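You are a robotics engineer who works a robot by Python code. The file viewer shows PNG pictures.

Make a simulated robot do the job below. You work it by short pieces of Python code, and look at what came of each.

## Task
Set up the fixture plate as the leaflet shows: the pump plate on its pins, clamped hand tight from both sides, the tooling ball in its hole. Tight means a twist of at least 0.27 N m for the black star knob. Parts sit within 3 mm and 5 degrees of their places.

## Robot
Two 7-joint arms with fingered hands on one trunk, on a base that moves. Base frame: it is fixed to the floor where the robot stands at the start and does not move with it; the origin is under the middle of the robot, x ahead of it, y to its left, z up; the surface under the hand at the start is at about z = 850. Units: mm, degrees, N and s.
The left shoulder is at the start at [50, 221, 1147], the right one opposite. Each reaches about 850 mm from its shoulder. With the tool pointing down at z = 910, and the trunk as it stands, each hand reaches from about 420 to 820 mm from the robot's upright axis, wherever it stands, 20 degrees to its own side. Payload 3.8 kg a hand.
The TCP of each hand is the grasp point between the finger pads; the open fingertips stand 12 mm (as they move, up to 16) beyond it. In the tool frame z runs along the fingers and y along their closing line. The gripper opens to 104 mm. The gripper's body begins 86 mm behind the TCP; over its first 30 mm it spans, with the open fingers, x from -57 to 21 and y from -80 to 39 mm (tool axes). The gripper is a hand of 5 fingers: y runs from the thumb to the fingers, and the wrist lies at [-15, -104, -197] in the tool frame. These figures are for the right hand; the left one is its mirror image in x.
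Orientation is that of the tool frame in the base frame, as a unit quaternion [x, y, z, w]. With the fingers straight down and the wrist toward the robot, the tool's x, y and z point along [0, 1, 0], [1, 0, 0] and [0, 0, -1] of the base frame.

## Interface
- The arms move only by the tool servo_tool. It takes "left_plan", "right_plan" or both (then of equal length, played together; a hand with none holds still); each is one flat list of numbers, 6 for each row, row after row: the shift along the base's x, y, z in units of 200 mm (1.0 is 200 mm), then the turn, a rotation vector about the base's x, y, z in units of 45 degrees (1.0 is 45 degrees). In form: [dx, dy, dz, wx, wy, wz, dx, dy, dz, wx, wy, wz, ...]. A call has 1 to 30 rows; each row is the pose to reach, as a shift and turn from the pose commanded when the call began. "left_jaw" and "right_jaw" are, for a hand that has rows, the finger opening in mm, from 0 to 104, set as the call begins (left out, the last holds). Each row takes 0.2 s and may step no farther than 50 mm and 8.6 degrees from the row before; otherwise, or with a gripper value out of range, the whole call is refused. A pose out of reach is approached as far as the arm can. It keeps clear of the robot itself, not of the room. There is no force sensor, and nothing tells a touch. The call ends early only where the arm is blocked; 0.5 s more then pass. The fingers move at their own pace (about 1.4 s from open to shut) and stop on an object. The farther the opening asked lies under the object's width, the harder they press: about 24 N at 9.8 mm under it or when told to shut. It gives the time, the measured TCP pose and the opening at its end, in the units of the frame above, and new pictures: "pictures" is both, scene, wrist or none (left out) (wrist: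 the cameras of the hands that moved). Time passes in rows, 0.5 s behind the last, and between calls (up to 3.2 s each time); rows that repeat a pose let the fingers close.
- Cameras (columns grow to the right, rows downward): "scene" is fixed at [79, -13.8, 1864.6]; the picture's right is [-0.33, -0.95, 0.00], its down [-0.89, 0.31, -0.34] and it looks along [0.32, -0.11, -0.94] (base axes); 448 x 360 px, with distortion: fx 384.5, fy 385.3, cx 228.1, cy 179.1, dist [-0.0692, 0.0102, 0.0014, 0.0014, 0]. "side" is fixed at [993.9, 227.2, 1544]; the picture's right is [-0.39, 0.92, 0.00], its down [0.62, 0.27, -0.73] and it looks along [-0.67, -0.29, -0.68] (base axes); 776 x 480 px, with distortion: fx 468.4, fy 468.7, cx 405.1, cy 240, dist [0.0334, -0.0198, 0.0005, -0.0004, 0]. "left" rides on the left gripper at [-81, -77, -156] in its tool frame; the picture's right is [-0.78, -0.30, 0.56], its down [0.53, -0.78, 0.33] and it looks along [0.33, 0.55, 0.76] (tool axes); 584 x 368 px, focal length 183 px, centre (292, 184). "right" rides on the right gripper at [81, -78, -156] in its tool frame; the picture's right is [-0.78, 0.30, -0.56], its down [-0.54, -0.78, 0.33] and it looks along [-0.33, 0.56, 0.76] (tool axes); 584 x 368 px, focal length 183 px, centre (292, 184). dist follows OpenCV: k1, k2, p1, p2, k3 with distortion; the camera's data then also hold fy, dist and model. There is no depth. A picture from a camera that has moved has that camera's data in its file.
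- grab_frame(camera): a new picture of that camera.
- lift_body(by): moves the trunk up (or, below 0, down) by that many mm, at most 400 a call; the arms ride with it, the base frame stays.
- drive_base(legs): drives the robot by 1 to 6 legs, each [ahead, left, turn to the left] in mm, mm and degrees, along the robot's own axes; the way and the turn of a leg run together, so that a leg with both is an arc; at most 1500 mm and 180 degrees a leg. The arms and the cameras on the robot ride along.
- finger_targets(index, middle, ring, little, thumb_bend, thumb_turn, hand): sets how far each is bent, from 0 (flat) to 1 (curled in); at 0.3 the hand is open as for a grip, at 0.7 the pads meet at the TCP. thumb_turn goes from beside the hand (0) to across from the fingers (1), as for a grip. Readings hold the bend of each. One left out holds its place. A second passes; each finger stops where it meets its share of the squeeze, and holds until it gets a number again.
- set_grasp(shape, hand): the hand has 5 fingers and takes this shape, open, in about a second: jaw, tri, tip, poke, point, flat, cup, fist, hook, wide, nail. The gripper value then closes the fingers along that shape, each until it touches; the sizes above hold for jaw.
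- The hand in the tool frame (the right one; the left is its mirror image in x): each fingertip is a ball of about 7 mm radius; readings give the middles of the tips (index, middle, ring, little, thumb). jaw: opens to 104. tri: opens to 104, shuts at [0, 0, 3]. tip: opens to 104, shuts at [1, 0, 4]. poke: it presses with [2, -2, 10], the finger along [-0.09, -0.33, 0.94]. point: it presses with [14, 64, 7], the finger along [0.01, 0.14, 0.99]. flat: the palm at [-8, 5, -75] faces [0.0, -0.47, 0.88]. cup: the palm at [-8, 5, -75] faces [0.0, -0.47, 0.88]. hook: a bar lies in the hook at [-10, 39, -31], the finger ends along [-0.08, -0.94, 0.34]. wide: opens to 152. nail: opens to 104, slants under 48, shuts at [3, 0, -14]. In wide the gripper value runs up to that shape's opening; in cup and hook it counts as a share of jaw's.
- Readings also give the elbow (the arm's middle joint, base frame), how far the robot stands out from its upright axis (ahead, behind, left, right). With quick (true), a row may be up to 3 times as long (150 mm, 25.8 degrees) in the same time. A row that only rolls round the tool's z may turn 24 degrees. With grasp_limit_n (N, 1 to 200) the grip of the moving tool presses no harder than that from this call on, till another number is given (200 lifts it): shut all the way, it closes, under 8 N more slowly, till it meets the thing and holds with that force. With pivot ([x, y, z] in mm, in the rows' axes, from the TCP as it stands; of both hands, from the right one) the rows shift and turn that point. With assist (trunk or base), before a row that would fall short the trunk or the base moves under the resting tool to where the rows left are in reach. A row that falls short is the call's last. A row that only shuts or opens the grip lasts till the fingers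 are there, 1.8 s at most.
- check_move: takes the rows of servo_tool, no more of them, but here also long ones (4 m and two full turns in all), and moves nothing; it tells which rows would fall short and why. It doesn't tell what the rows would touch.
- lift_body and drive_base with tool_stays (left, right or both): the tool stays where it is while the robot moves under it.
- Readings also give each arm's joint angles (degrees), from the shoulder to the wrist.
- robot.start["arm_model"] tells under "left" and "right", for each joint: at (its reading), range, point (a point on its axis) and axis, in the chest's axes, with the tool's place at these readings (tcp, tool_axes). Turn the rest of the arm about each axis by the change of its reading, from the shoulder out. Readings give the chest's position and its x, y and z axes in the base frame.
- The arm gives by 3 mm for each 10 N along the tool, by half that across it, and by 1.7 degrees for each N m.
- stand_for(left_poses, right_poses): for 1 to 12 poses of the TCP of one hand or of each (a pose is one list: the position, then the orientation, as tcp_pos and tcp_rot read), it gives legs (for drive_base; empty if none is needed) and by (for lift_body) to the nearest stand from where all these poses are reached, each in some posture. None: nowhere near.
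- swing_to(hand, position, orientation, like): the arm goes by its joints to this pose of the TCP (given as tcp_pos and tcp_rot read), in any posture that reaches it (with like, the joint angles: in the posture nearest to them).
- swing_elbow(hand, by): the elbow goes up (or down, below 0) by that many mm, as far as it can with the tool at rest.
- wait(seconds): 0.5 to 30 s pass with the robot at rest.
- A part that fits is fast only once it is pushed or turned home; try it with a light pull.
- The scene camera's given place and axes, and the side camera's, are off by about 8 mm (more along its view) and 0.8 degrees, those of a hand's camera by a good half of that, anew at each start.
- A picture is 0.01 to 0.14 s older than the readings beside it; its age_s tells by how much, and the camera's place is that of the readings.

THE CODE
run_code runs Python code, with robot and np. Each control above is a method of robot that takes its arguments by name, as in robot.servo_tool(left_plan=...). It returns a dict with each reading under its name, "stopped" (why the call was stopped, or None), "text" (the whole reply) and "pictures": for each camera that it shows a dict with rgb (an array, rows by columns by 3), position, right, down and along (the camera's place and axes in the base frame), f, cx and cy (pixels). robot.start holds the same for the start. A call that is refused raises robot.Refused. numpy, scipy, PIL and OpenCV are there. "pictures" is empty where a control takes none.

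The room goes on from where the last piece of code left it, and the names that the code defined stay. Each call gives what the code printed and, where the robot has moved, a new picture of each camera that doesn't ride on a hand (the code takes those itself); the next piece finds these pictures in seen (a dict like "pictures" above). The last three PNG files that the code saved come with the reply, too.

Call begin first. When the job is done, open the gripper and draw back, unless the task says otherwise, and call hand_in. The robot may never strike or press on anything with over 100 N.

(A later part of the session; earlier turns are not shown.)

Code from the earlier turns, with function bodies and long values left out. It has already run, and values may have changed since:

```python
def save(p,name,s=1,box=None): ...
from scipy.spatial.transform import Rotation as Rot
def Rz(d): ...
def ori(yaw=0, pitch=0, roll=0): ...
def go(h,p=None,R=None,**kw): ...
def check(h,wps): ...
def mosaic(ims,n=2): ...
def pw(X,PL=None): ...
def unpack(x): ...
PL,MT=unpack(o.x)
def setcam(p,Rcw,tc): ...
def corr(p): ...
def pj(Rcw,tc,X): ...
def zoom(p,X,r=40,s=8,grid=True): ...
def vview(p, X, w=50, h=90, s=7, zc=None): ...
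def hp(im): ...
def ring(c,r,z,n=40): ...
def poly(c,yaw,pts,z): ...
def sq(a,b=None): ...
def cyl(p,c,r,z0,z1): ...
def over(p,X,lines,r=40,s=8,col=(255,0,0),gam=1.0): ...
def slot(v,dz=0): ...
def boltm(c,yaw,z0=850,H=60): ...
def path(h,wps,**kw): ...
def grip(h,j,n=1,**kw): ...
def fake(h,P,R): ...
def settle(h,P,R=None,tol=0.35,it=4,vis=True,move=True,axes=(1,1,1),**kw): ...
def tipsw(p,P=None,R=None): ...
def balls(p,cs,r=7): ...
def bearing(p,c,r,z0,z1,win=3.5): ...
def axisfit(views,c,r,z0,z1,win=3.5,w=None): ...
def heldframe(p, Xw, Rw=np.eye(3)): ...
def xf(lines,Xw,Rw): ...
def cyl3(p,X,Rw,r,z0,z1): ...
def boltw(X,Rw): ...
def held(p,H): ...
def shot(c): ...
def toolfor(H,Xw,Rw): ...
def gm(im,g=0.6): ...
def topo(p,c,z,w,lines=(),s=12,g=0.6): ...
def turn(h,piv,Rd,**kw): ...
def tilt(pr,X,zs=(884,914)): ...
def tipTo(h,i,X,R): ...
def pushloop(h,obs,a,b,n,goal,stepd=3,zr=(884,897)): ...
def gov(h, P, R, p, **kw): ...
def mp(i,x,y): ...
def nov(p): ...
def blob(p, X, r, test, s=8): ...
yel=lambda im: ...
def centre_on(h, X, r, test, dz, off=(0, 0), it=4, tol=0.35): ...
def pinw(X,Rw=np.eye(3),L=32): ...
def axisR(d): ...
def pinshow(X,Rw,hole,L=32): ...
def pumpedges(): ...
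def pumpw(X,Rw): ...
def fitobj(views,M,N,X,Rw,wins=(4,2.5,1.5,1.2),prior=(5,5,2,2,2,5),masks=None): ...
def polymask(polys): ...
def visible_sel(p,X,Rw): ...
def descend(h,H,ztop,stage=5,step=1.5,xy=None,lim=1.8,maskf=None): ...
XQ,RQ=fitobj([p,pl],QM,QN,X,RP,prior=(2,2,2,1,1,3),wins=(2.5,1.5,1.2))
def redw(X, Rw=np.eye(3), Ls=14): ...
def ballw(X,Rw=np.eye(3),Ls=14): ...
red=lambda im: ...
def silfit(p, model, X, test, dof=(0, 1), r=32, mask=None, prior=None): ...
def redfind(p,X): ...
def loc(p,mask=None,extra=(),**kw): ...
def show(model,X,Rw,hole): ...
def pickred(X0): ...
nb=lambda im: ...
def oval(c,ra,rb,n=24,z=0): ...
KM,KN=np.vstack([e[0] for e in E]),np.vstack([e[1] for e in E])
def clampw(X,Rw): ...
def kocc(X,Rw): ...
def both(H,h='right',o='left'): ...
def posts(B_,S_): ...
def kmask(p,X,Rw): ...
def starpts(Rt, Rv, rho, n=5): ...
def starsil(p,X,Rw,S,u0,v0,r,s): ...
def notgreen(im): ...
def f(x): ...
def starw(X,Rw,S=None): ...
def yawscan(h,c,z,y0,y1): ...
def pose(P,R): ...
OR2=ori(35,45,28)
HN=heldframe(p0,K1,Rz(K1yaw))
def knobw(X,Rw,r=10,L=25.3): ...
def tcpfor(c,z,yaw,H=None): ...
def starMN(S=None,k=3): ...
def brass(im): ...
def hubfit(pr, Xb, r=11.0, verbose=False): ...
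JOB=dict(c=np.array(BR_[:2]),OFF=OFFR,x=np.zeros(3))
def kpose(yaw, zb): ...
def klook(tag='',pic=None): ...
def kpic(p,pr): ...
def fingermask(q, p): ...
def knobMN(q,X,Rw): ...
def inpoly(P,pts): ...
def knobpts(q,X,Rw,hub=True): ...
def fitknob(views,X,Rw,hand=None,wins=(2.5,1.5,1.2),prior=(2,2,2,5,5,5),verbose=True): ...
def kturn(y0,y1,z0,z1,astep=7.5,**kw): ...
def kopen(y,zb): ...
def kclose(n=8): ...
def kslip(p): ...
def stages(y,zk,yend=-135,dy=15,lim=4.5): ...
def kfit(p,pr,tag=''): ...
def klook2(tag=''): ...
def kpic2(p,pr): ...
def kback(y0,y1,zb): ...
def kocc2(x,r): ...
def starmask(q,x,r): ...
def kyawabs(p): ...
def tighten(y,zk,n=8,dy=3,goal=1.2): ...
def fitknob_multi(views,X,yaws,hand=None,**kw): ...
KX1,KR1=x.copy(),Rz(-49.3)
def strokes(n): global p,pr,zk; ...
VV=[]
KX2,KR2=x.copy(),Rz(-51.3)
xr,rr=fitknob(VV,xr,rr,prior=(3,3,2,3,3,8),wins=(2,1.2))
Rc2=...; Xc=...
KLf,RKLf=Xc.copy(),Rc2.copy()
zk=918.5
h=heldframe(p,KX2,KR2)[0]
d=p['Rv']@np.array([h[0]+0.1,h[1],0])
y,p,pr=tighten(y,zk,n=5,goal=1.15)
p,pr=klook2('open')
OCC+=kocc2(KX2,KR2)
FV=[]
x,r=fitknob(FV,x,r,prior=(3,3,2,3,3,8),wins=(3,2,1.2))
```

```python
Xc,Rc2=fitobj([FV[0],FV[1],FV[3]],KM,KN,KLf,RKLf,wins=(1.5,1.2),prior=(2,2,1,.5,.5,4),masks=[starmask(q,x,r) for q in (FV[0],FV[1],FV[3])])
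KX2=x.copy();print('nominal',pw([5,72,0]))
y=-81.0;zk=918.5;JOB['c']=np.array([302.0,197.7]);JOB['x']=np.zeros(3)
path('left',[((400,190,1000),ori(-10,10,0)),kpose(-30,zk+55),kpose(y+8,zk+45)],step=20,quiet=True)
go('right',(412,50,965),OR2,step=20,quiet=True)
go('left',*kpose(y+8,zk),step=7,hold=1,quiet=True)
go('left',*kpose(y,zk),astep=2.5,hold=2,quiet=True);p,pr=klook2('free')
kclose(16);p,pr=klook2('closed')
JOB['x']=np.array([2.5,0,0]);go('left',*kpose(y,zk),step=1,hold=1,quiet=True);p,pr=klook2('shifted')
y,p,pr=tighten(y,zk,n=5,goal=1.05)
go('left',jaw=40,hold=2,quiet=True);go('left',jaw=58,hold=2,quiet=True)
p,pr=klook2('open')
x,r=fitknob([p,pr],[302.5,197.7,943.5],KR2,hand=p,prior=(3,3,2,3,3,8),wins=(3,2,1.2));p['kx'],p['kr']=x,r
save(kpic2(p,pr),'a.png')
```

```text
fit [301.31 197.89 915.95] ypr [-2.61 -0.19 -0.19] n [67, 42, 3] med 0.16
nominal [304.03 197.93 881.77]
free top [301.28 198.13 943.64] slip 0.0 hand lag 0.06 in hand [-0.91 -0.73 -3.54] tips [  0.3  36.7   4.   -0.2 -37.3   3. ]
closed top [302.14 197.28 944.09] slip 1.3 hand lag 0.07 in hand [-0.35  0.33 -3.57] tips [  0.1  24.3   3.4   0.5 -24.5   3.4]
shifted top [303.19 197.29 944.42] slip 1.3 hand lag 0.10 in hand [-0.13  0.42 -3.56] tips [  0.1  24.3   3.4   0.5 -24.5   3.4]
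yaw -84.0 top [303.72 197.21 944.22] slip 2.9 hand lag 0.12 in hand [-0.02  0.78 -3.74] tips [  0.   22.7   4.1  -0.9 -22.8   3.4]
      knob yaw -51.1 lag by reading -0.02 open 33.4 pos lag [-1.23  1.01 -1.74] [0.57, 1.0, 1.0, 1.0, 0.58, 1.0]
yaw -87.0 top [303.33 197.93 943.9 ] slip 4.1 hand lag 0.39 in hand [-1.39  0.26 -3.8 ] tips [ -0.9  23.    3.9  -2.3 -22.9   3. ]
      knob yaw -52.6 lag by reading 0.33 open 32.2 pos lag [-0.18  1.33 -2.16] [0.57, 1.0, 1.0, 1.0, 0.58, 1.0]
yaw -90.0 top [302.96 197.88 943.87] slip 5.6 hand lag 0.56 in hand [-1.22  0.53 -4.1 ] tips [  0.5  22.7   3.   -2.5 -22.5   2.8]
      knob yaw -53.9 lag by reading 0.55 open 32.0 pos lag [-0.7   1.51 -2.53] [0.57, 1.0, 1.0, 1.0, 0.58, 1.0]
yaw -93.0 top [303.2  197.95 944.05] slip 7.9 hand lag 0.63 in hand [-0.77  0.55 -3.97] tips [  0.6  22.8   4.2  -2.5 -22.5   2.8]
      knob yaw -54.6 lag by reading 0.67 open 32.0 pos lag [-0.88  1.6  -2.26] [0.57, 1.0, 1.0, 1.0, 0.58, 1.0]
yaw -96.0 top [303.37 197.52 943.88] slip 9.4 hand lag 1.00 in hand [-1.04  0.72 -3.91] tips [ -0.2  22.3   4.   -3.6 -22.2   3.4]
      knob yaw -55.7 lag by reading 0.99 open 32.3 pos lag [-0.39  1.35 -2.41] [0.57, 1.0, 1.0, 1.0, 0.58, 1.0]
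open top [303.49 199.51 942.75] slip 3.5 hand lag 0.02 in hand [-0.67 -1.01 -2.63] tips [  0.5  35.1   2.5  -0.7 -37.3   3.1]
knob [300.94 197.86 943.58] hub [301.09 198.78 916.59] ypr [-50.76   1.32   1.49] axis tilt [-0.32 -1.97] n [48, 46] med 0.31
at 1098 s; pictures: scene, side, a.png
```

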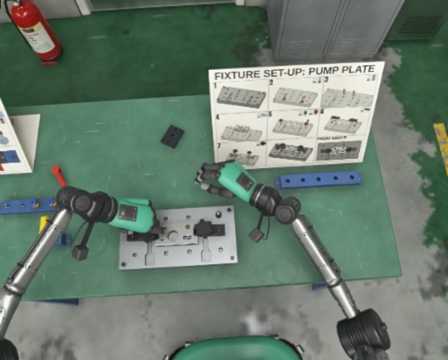

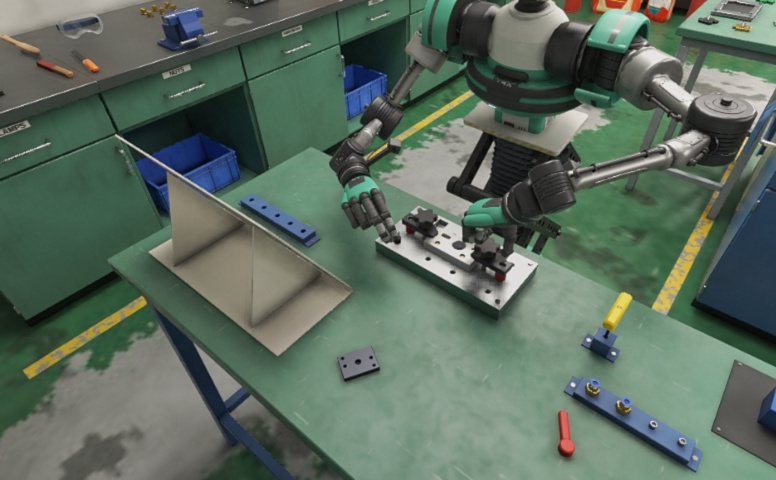

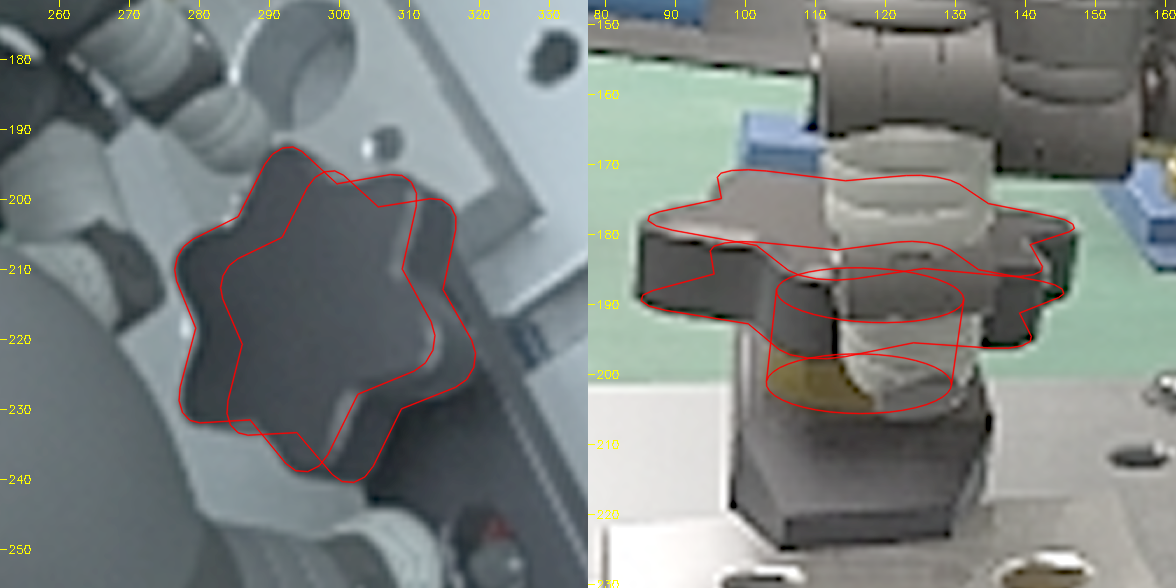

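```python
def clampfit(views,x,r,X0,y0):
    ms=[starmask(q,x,r) for q in views]
    return fitobj(views,KM,KN,X0,Rz(y0),wins=(2,1.5,1.2),prior=(2,2,0.5,.3,.3,4),masks=ms)
Xc,Rc2=clampfit([p,pr],x,r,[301,197.9,916.1],-3)
y=-80.8;JOB['c']=np.array([301.2,197.7]);JOB['x']=np.zeros(3)
go('left',*kpose(-96,zk),quiet=True);go('left',*kpose(y,zk),astep=5,hold=1,quiet=True)
kclose(16)
for i in range(6):
    kturn(y,y+10,zk,zk+0.04,astep=3.4,hold=1);y+=10;zk+=0.04
    p,pr=klook2('yaw %.0f'%y);print('     knob yaw %.1f'%kyawabs(p))
save(kpic2(p,pr),'a.png')
```

```text
fit [301.29 197.22 916.38] ypr [-2.8  -0.06  0.04] n [58, 8] med 0.29
yaw -71 top [301.42 197.08 943.99] slip 0.0 hand lag -0.17 in hand [-0.02  0.92 -2.97] tips [ -1.   23.4   3.5   0.3 -23.    2.5]
     knob yaw -41.0
yaw -61 top [301.75 197.37 943.94] slip -7.4 hand lag -0.55 in hand [ 0.85  0.45 -2.81] tips [ -1.8  23.    3.8   3.3 -23.5   2.8]
     knob yaw -38.8
yaw -51 top [302.05 198.35 943.97] slip -10.6 hand lag -1.17 in hand [ 1.18 -0.06 -3.06] tips [ -2.5  22.5   4.7   3.3 -23.1   3.3]
     knob yaw -32.6
yaw -41 top [299.51 196.4  943.97] slip 13.7 hand lag -0.02 in hand [-3.44  0.84 -3.34] tips [  0.8  24.1   4.4 -10.  -21.3   2.6]
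     knob yaw -57.2
yaw -31 top [300.35 196.82 943.85] slip 2.6 hand lag 0.16 in hand [-0.42  0.29 -3.59] tips [ -0.1  23.8   3.7  -1.5 -21.9   2.6]
     knob yaw -58.1
yaw -21 top [301.08 197.32 943.67] slip -4.8 hand lag -0.28 in hand [ 0.62  0.21 -3.14] tips [ -1.8  22.9   4.1   2.8 -23.1   3.4]
     knob yaw -56.0
at 1111 s; pictures: scene, side, a.png
```

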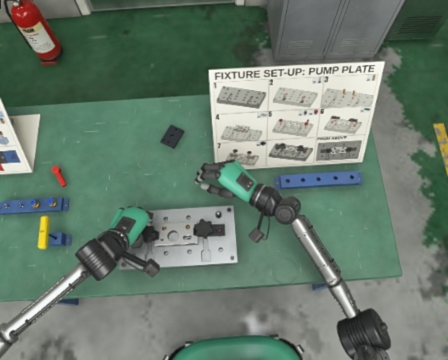

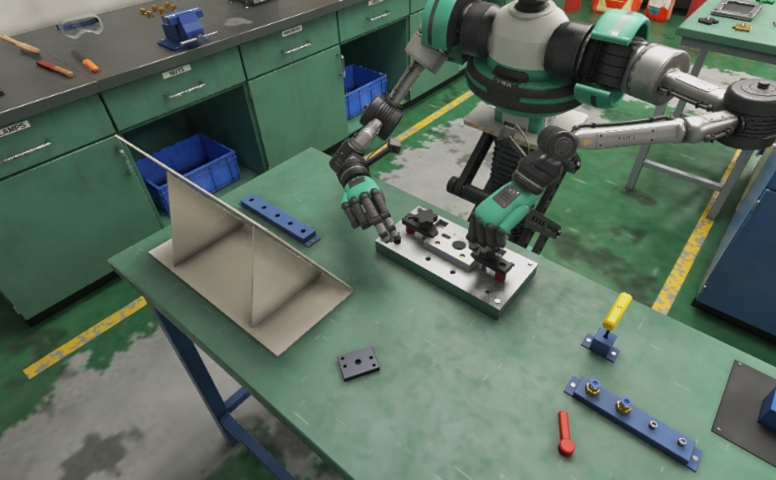

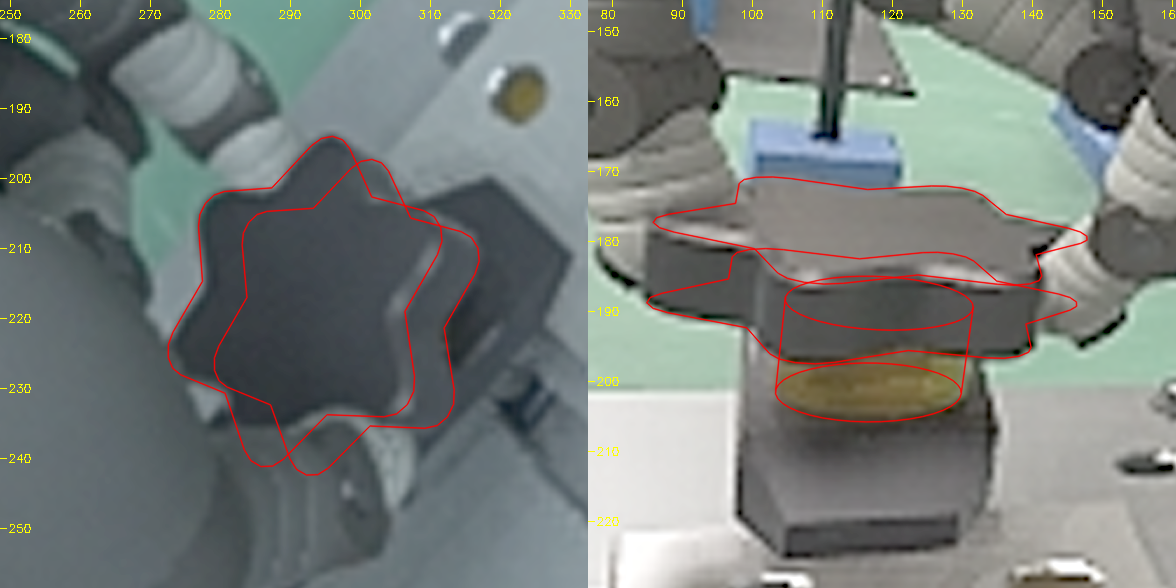

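```python
go('left',jaw=40,hold=2,quiet=True);go('left',jaw=58,hold=2,quiet=True)
p,pr=klook2('open')
x,r=fitknob([p,pr],[301,197.7,943.6],Rz(-56),hand=p,prior=(3,3,2,3,3,8),wins=(3,2,1.2))
Xc,Rc2=clampfit([p,pr],x,r,[301,197.9,916.1],-3)
ky=Rot.from_matrix(r).as_euler('ZYX',degrees=True)[0]
y=(ky-90+30)%60-30;print('grip yaw',y)
JOB['c']=np.array([x[0],197.6])
go('left',*kpose(y,zk),astep=4,hold=1,quiet=True)
kclose(8);p,pr=klook2('closed');print('     knob yaw %.1f'%kyawabs(p))
for i in range(3):
    kturn(y,y-5,zk,zk,astep=2.5,hold=1);y-=5
    p,pr=klook2('yaw %.0f'%y);print('     knob yaw %.1f'%kyawabs(p))
    if p['slip']>6: break
save(kpic2(p,pr),'a.png')
```

```text
open top [301.   197.33 943.69] slip -5.6 hand lag -0.20 in hand [ 0.45  0.08 -3.77] tips [ -0.7  34.9   3.8   0.6 -37.2   2.4]
knob [301.03 197.33 943.64] hub [301.21 197.95 916.65] ypr [-56.67   0.87   1.04] axis tilt [-0.39 -1.3 ] n [36, 87] med 0.34
fit [300.93 197.9  916.16] ypr [-2.32 -0.02 -0.  ] n [2, 9] med 0.22
grip yaw -26.66557384006009
closed top [301.58 196.94 943.83] slip 0.7 hand lag 0.02 in hand [-0.03  0.88 -4.31] tips [ -0.9  23.8   4.1   0.1 -23.1   2.7]
     knob yaw -56.1
yaw -32 top [301.2  197.06 944.26] slip 1.2 hand lag 0.14 in hand [-0.01  0.89 -3.99] tips [ -0.9  23.8   4.1   0.1 -23.1   2.7]
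     knob yaw -0.4
yaw -37 top [301.7  196.59 944.27] slip 0.8 hand lag 0.01 in hand [ 0.06  0.88 -4.08] tips [ -0.9  23.8   4.1   0.1 -23.1   2.7]
     knob yaw -5.9
yaw -42 top [301.44 196.71 944.32] slip 2.3 hand lag 0.28 in hand [ 0.09  1.01 -4.01] tips [ -0.9  23.8   4.1   0.1 -23.1   2.7]
     knob yaw -9.2
at 1120 s; pictures: scene, side, a.png
```

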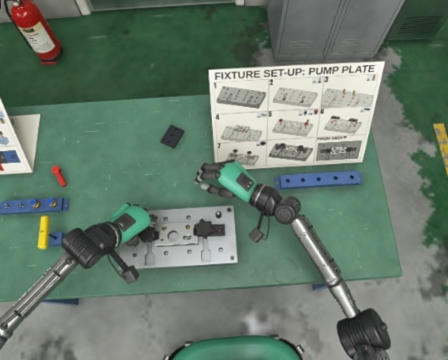

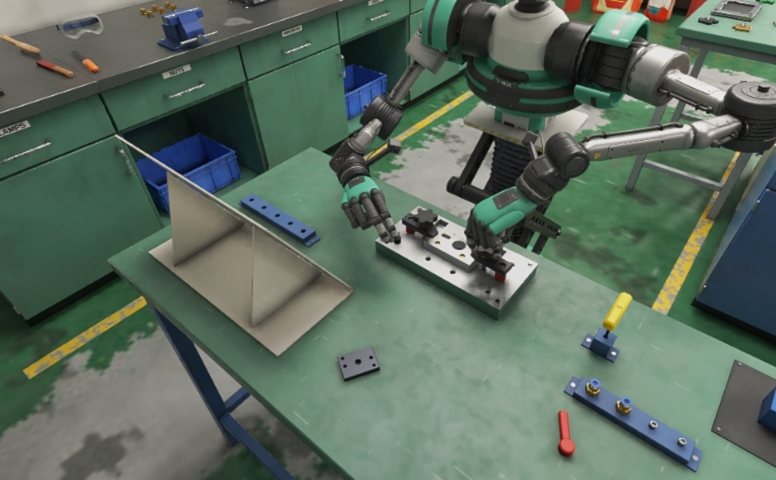

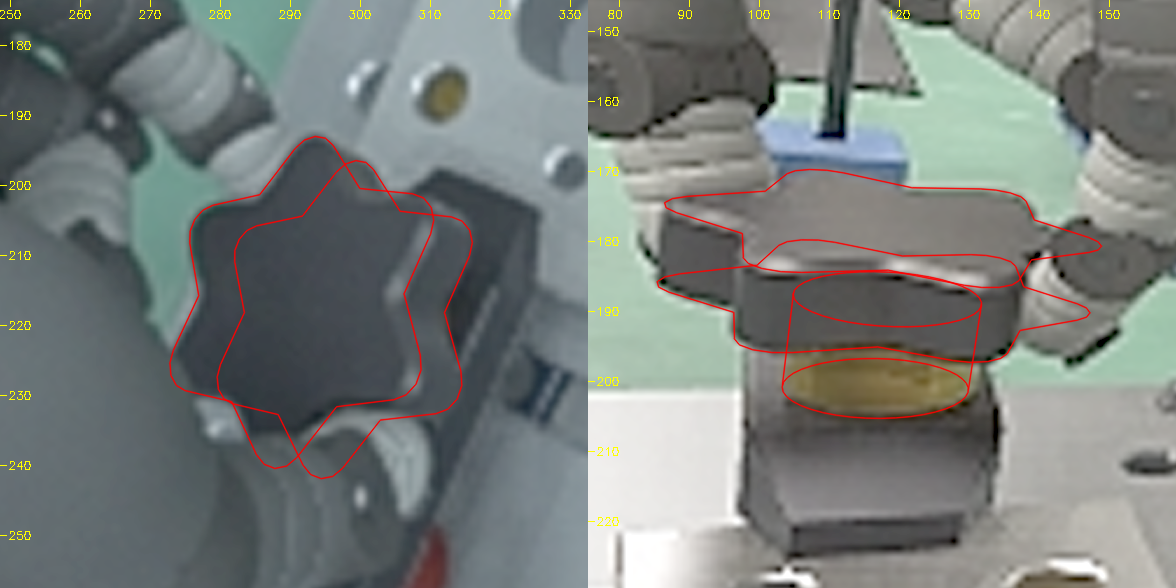

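```python
for i in range(9):
    kturn(y,y+7,zk,zk,astep=3.5,hold=1);y+=7
    p,pr=klook2('yaw %.0f'%y);print('     knob yaw %.1f'%kyawabs(p))
    if p['slip']<-7.5: break
save(kpic2(p,pr),'a.png')
```

```text
yaw -35 top [302.51 197.51 944.17] slip -0.7 hand lag -0.19 in hand [ 0.62  0.91 -4.03] tips [ -0.9  23.8   4.1   0.8 -23.4   2.4]
     knob yaw -5.6
yaw -28 top [301.96 197.77 944.29] slip -1.0 hand lag 0.12 in hand [ 0.42  0.82 -3.65] tips [ -0.9  23.8   4.1   0.8 -23.4   2.4]
     knob yaw -58.6
yaw -21 top [302.12 197.06 944.43] slip -1.6 hand lag 0.09 in hand [ 0.39  0.67 -3.85] tips [ -0.9  23.8   4.1   0.8 -23.4   2.4]
     knob yaw -52.2
yaw -14 top [301.73 197.84 944.46] slip -0.5 hand lag -0.12 in hand [ 0.32  0.39 -3.98] tips [ -0.9  23.8   4.1   0.8 -23.4   2.4]
     knob yaw -44.3
yaw -7 top [301.5  197.21 944.61] slip 0.1 hand lag -0.17 in hand [ 0.11  0.1  -4.32] tips [ -0.3  23.1   4.    0.8 -23.4   2.4]
     knob yaw -36.9
yaw 0 top [301.41 197.43 944.67] slip -0.6 hand lag -0.24 in hand [ 0.32  0.14 -4.16] tips [ -0.3  23.1   4.    0.8 -23.4   2.4]
     knob yaw -30.6
yaw 7 top [301.28 198.25 944.5 ] slip -0.8 hand lag -0.10 in hand [ 0.6   0.33 -3.97] tips [ -0.3  23.1   4.    0.8 -23.4   2.4]
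     knob yaw -23.6
yaw 14 top [300.89 198.24 944.41] slip -0.2 hand lag 0.18 in hand [ 0.47  0.28 -3.99] tips [ -0.6  23.6   3.9   0.4 -23.6   3. ]
     knob yaw -15.8
yaw 21 top [301.14 197.97 944.51] slip 0.0 hand lag 0.14 in hand [ 0.36  0.26 -3.9 ] tips [  0.3  23.2   4.    0.4 -23.6   3. ]
     knob yaw -8.6
at 1128 s; pictures: scene, side, a.png
```

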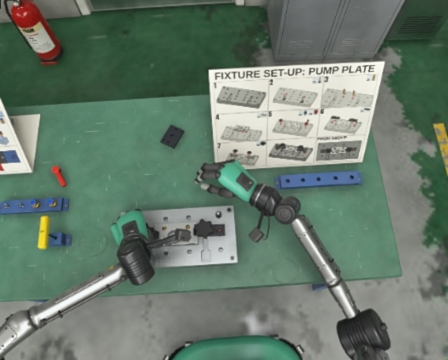

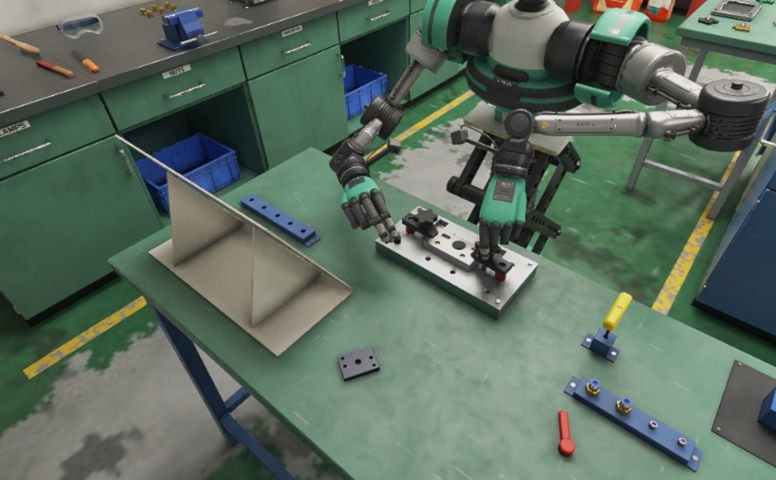

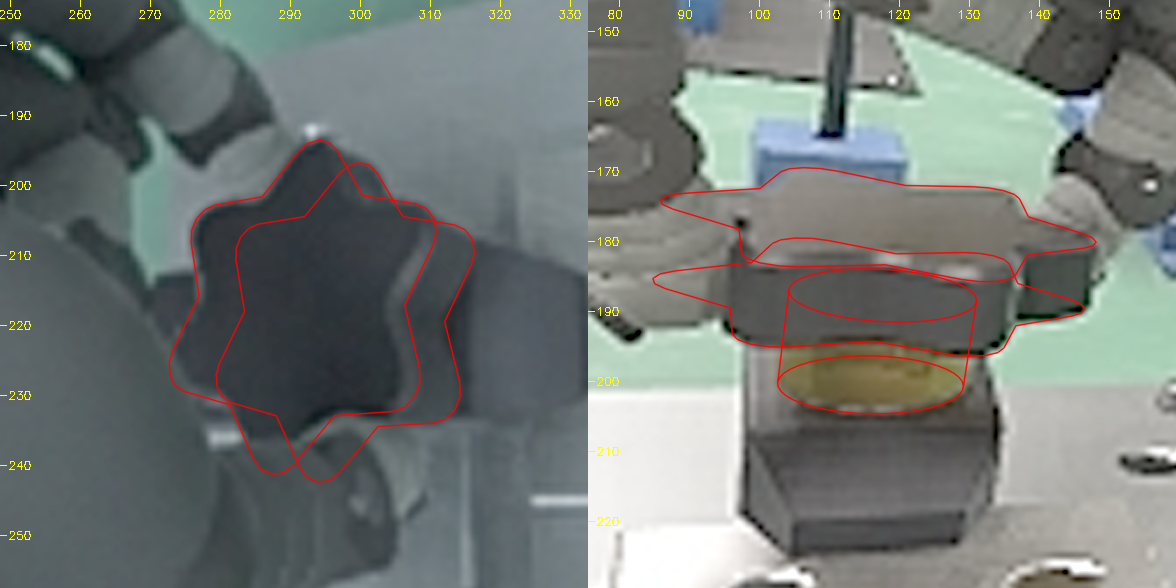

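```python
print(y,zk)
for a,yy in ((302.3,40),(303.3,20),(304.2,40),(305.0,20),(305.3,40),(305.3,15)):
    JOB['c']=np.array([a,198.0]);kturn(y,yy,zk,zk,astep=5,hold=1);y=yy
    p,pr=klook2('a %.1f yaw %.0f'%(a,y))
go('left',jaw=40,hold=2,quiet=True);go('left',jaw=58,hold=2,quiet=True)
p,pr=klook2('open')
x,r=fitknob([p,pr],p['kx'],p['kr'],hand=p,prior=(3,3,2,3,3,8),wins=(3,2,1.2))
go('left',*kpose(y,zk+45),step=8,quiet=True)
def survey(x,r,X0,y0):
    VV=[]
    for P_,R_ in (((330,260,990),ori(-10)),((345,190,990),ori(-90))):
        go('left',P_,R_,step=20,hold=2,quiet=True)
        VV.append(loc(shot('left'),verbose=False))
    VV.append(loc(shot('right'),verbose=False))
    x,r=fitknob(VV,x,r,prior=(3,3,2,3,3,8),wins=(3,2,1.2))
    out=[clampfit(VV,x,r,[X0+d,197.9,916.2],y0+d*1.3) for d in (-0.8,0.8)]
    Xc,Rc2=out[1]
    save(mosaic([over(q,Xc+[0,10,5],lambda q_:clampw(Xc,Rc2)[:2]+starw(x,r),r=55,s=6,gam=0.6) for q in VV],3),'a.png')
    return VV,x,r,Xc,Rc2
VV,x,r,Xc,Rc2=survey(x,r,303,-1)
```

```text
21.33442615993991 918.7399999999998
a 302.3 yaw 40 top [301.55 198.58 944.32] slip -1.2 hand lag -0.00 in hand [ 0.69  0.25 -3.91] tips [  0.3  23.2   4.    1.1 -23.6   3.2]
a 303.3 yaw 20 top [303.1  197.65 944.67] slip 3.6 hand lag 0.35 in hand [-0.37  0.05 -4.26] tips [  1.1  23.1   4.2  -0.8 -23.7   2.8]
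a 304.2 yaw 40 top [303.62 198.57 944.37] slip -2.3 hand lag 0.02 in hand [ 1.1   0.35 -3.54] tips [ -0.7  22.4   3.6   0.6 -24.1   3.4]
a 305.0 yaw 20 top [304.27 197.34 944.64] slip 2.3 hand lag 0.24 in hand [ 0.16  0.09 -3.73] tips [  1.3  23.2   3.4   0.4 -24.1   2.9]
a 305.3 yaw 40 top [305.1  198.17 944.41] slip -3.1 hand lag 0.09 in hand [ 1.22 -0.14 -3.54] tips [  0.3  22.5   3.1   1.8 -23.6   3.2]
a 305.3 yaw 15 top [305.27 197.67 944.47] slip 1.7 hand lag 0.09 in hand [ 0.38  0.27 -3.78] tips [  1.1  22.7   3.9   0.1 -24.3   3.4]
open top [303.64 197.36 944.1 ] slip 1.9 hand lag 0.12 in hand [ 0.33 -1.66 -2.72] tips [ -0.1  35.6   4.6  -0.5 -36.8   2.7]
knob [303.67 197.36 944.05] hub [303.65 198.32 917.06] ypr [106.94  -1.97  -0.56] axis tilt [ 0.04 -2.05] n [43, 76] med 0.26
knob [303.55 197.45 944.03] hub [303.68 198.35 917.04] ypr [107.37  -1.75  -0.84] axis tilt [-0.28 -1.92] n [56, 50, 81] med 0.39
fit [302.01 197.61 916.29] ypr [-2.03 -0.07 -0.01] n [46, 73, 10] med 0.44
fit [303.73 197.6  916.19] ypr [ 0.09 -0.06 -0.05] n [46, 73, 8] med 0.33
at 1143 s; pictures: scene, side, a.png
```

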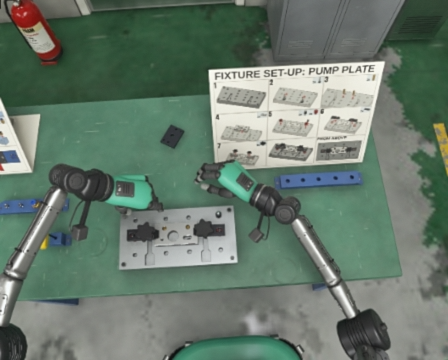

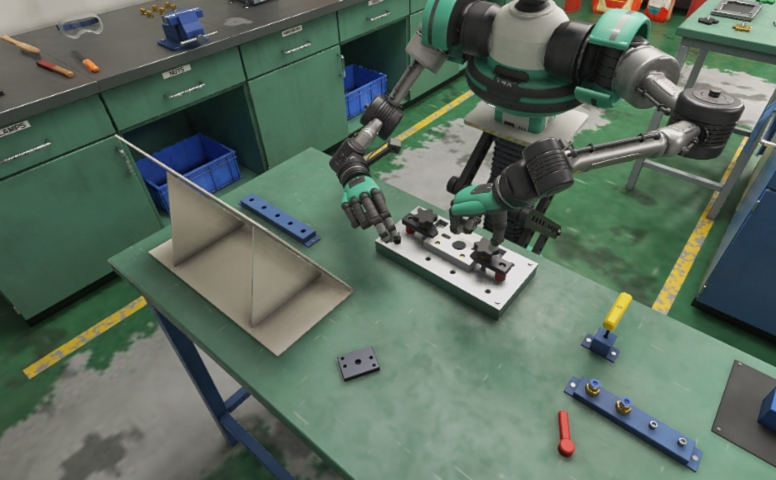

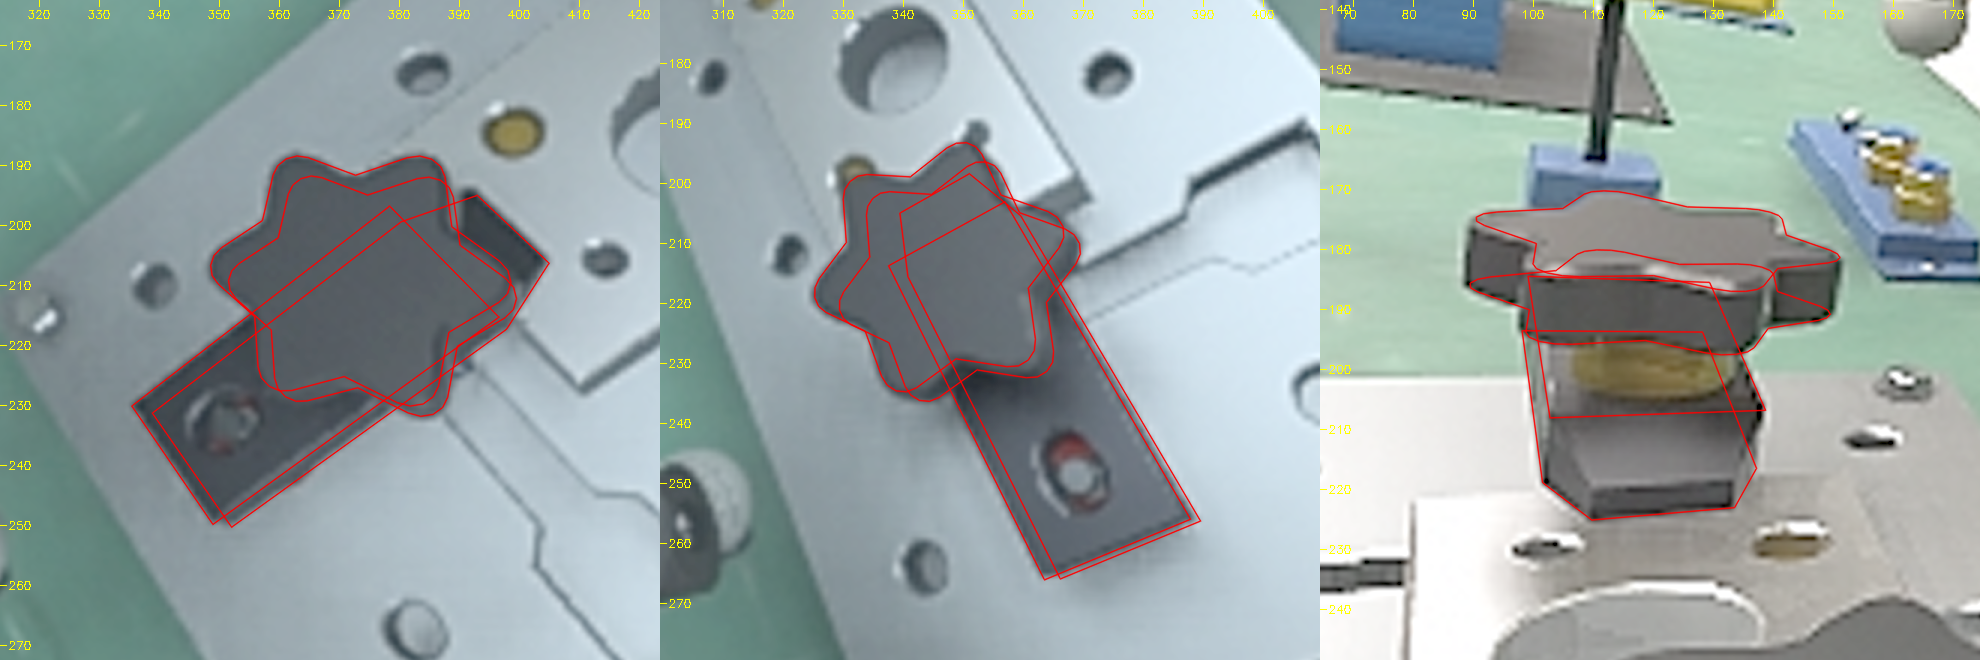

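```python
y=17.2;zk=918.9;JOB['c']=np.array([303.8,197.7]);JOB['x']=np.zeros(3)
path('left',[kpose(-60,zk+48),kpose(y+5,zk+42)],step=20,quiet=True)
go('left',*kpose(y+5,zk),step=7,hold=1,quiet=True);go('left',*kpose(y,zk),astep=2.5,hold=1,quiet=True)
p,pr=klook2('free');kclose(8)
kturn(y,y-61.5,zk,zk-0.25,astep=6,hold=1);y-=61.5;zk-=0.25
p,pr=klook2('run down');print(kyawabs(p))
kopen(y,zk);p,pr=klook2('open');ky=kyawabs(p);print(ky)
y0=ky-90+120;print(y0)
kback(y,y0,zk);y=y0
p,pr=klook2('free')
h=heldframe(p,p['kx'],p['kr'])[0];print(h)
save(kpic2(p,pr),'a.png')
```

```text
free top [303.48 197.23 944.1 ] slip -0.2 hand lag 0.21 in hand [ 0.21 -0.26 -3.22] tips [ -0.1  35.6   4.6  -0.5 -36.8   2.7]
run down top [303.09 196.97 944.05] slip 1.2 hand lag -0.01 in hand [-0.17  0.23 -3.42] tips [ -0.1  23.7   3.4  -0.1 -25.3   3.3]
-13.182167928421748
open top [303.12 197.44 943.72] slip 1.0 hand lag 0.03 in hand [-0.12 -0.   -2.39] tips [  0.   36.2   3.3   0.  -36.9   2.7]
-13.347494491157647
16.652505508842353
free top [303.54 197.1  943.85] slip 0.2 hand lag 0.17 in hand [ 0.29 -0.49 -2.07] tips [  0.   36.2   3.3   0.  -36.9   2.7]
[ 0.29 -0.49 -2.07]
at 1160 s; pictures: scene, side, a.png
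```

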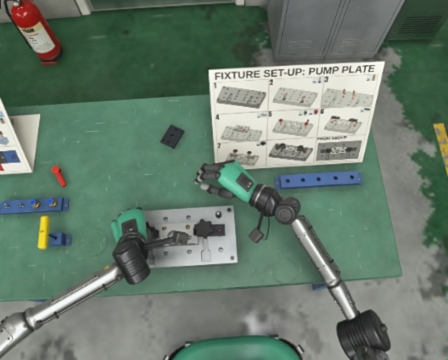

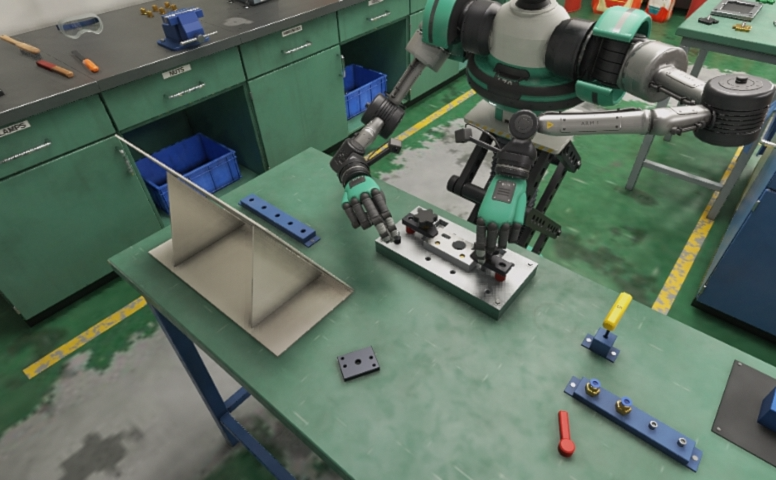

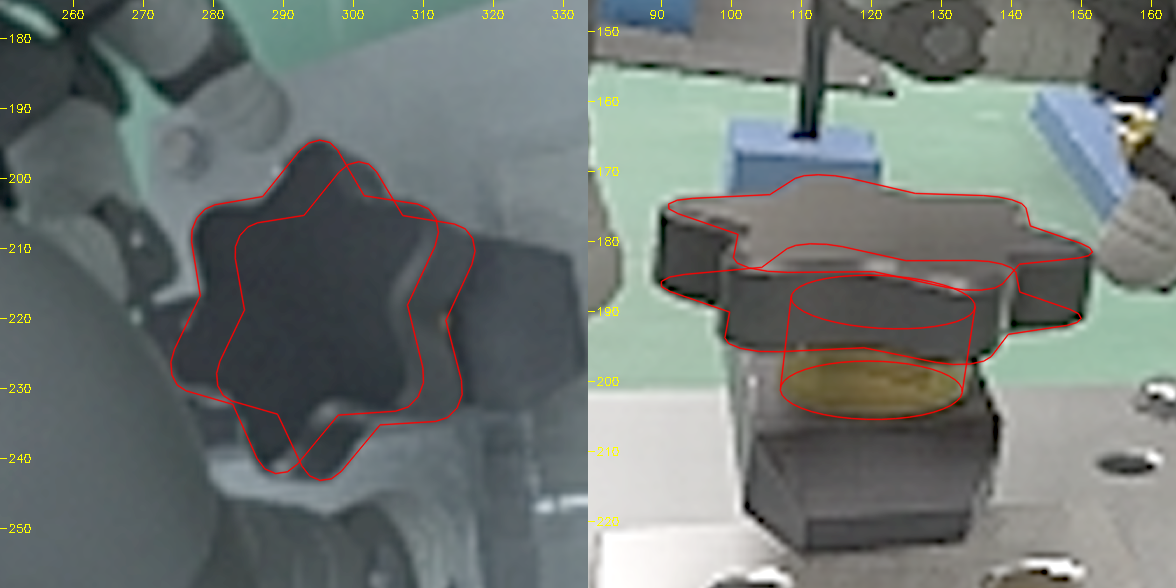

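```python
JOB['x']=np.array([-0.3,0.3,-0.5]);go('left',*kpose(y,zk),quiet=True)
kclose(18)
kturn(y,-5,zk,zk-0.1,astep=5);kturn(-5,-26,zk-0.1,zk-0.15,astep=3.5,hold=1);y=-26;zk-=0.15
def lagof(p): return np.degrees(Rot.from_matrix(p['Rv']@p['cR'].T).as_rotvec())[2]
p,pr=klook2('yaw %.0f'%y);print('   knob yaw %.1f'%kyawabs(p))
if lagof(p)<0.95: y,p,pr=tighten(y,zk,n=2,goal=0.95)
go('left',jaw=40,hold=2,quiet=True);go('left',jaw=58,hold=2,quiet=True)
p,pr=klook2('open')
x,r=fitknob([p,pr],[303,197.6,943.5],Rz(-46),hand=p,prior=(3,3,2,3,3,8),wins=(3,2,1.2))
go('left',*kpose(y,zk+45),step=8,quiet=True)
VV,x,r,Xc,Rc2=survey(x,r,302.8,-1)
```

```text
yaw -26 top [302.74 196.58 943.62] slip 7.8 hand lag 0.72 in hand [-2.23  0.64 -2.36] tips [ -1.9  22.5   4.5  -3.5 -22.1   3.3]
   knob yaw -47.6
yaw -29.0 top [302.76 196.23 943.74] slip 5.9 hand lag 0.84 in hand [-2.   0.4 -2.5] tips [ -2.1  22.1   4.7  -2.6 -22.5   2.9]
      knob yaw -52.3 lag by reading 0.81 open 29.9 pos lag [-0.19  0.73 -0.03] [0.58, 1.0, 1.0, 1.0, 0.58, 1.0]
yaw -32.0 top [302.62 196.   943.66] slip 5.9 hand lag 0.94 in hand [-1.91  0.65 -2.43] tips [ -2.   23.3   4.5  -1.5 -21.6   3.5]
      knob yaw -55.3 lag by reading 0.93 open 29.8 pos lag [-0.52  0.48  0.  ] [0.58, 1.0, 1.0, 1.0, 0.58, 1.0]
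open top [302.7  197.28 943.65] slip 11.3 hand lag 0.01 in hand [ 0.1  -0.59 -3.23] tips [  0.4  36.3   4.1  -0.3 -36.9   3.3]
knob [302.75 197.29 943.61] hub [302.79 197.9  916.62] ypr [-50.56   0.94   0.9 ] axis tilt [-0.1 -1.3] n [45, 84] med 0.38
knob [303.19 197.52 943.48] hub [303.03 198.48 916.5 ] ypr [-51.02   1.79   1.04] axis tilt [ 0.32 -2.04] n [50, 47, 83] med 0.38
fit [302.31 197.78 916.23] ypr [-1.68 -0.07 -0.06] n [45, 70, 8] med 0.43
fit [303.65 197.77 916.21] ypr [ 0.01 -0.07 -0.07] n [48, 70, 8] med 0.43
at 1180 s; pictures: scene, side, a.png
```

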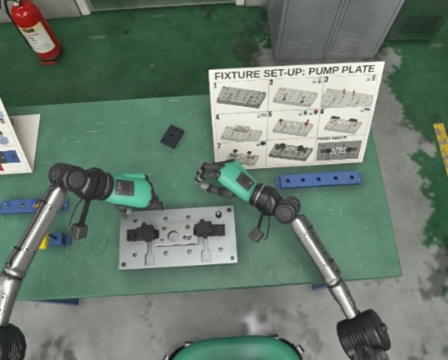

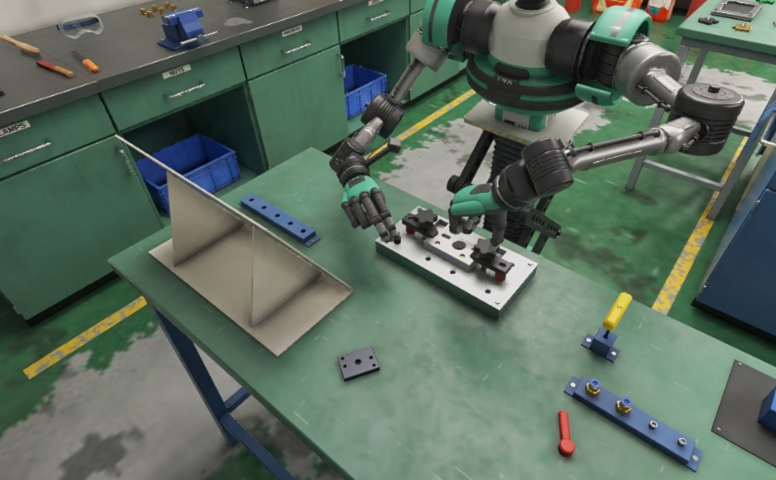

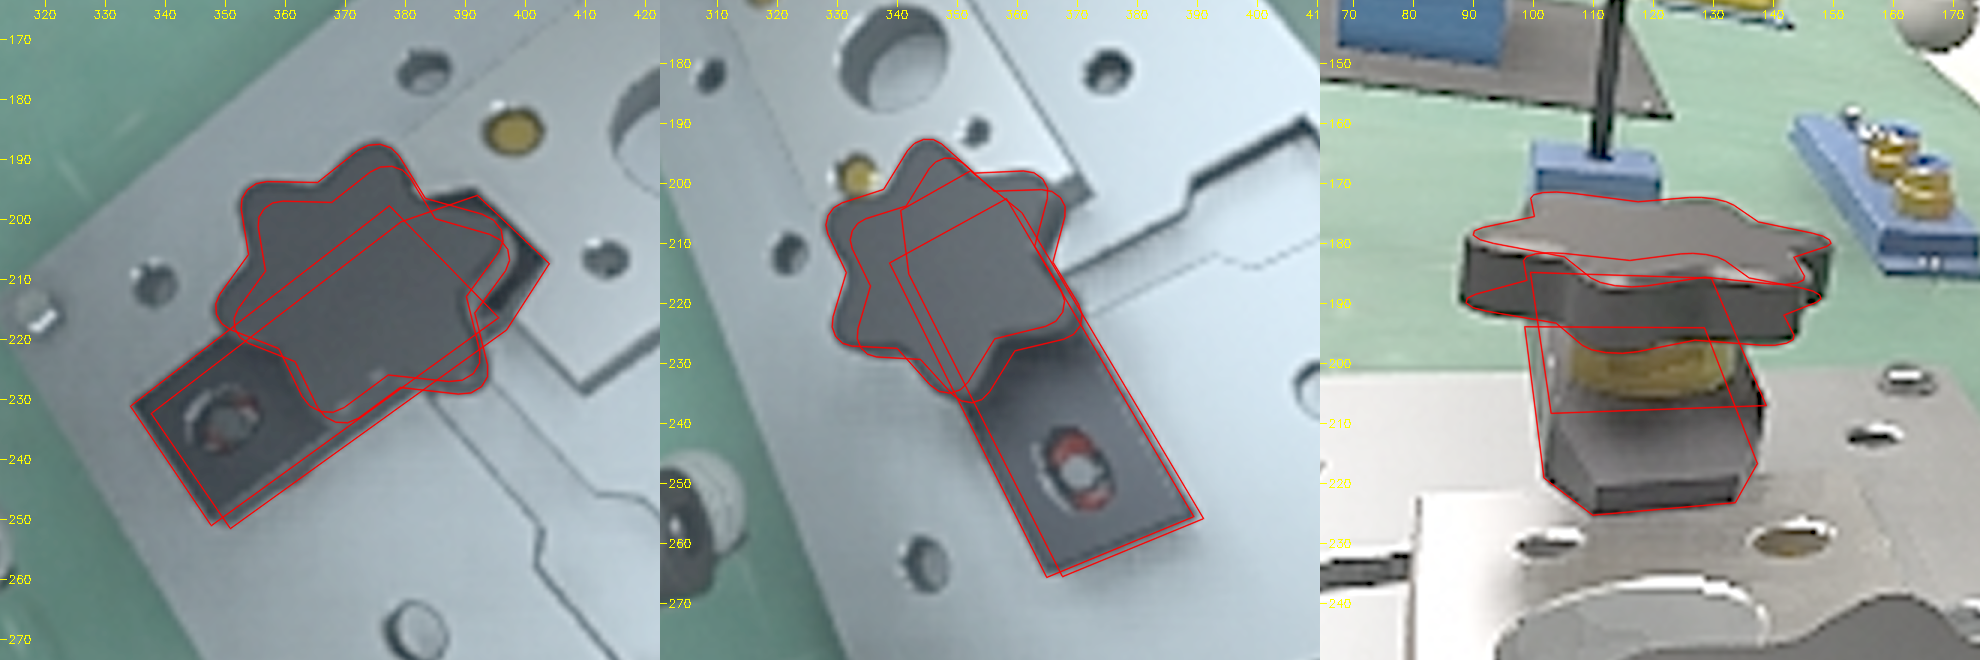

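```python
KX2,KR2=x.copy(),Rz(-51);KLf,RKLf=Xc.copy(),Rc2.copy()
path('right',[((395,-60,990),OR2),((385,-190,1000),ori(0,30,10))],step=20,quiet=True)
pr=nov(shot('right'))
path('left',[((360,190,1015),ori(-50)),((375,200,1015),ori(0))],step=20,hold=2,quiet=True)
p=loc(shot('left'))
xr,rr=fitknob([p,VV[0],VV[2]],KX1,KR1,prior=(3,3,2,3,3,8),wins=(3,2,1.2))
tv=topo(p,[300,126],903,290,[poly(XQ[:2],PL[3],sq(56,110),903)],s=4,g=0.7)
save(tv[220:940],'a.png');save(pr,'b.png',2.5);save(p,'c.png',2)
```

```text
loc left n 314 d [-0.08 -0.17 -0.11 -0.07 -0.03  0.1 ] vs cmd [-0.11  0.64 -1.51]
knob [302.92  53.44 943.17] hub [303.05  54.03 916.18] ypr [-49.06   0.75   1.03] axis tilt [-0.29 -1.24] n [47, 48, 50] med 0.48
at 1186 s; pictures: scene, side, a.png, b.png, c.png
```

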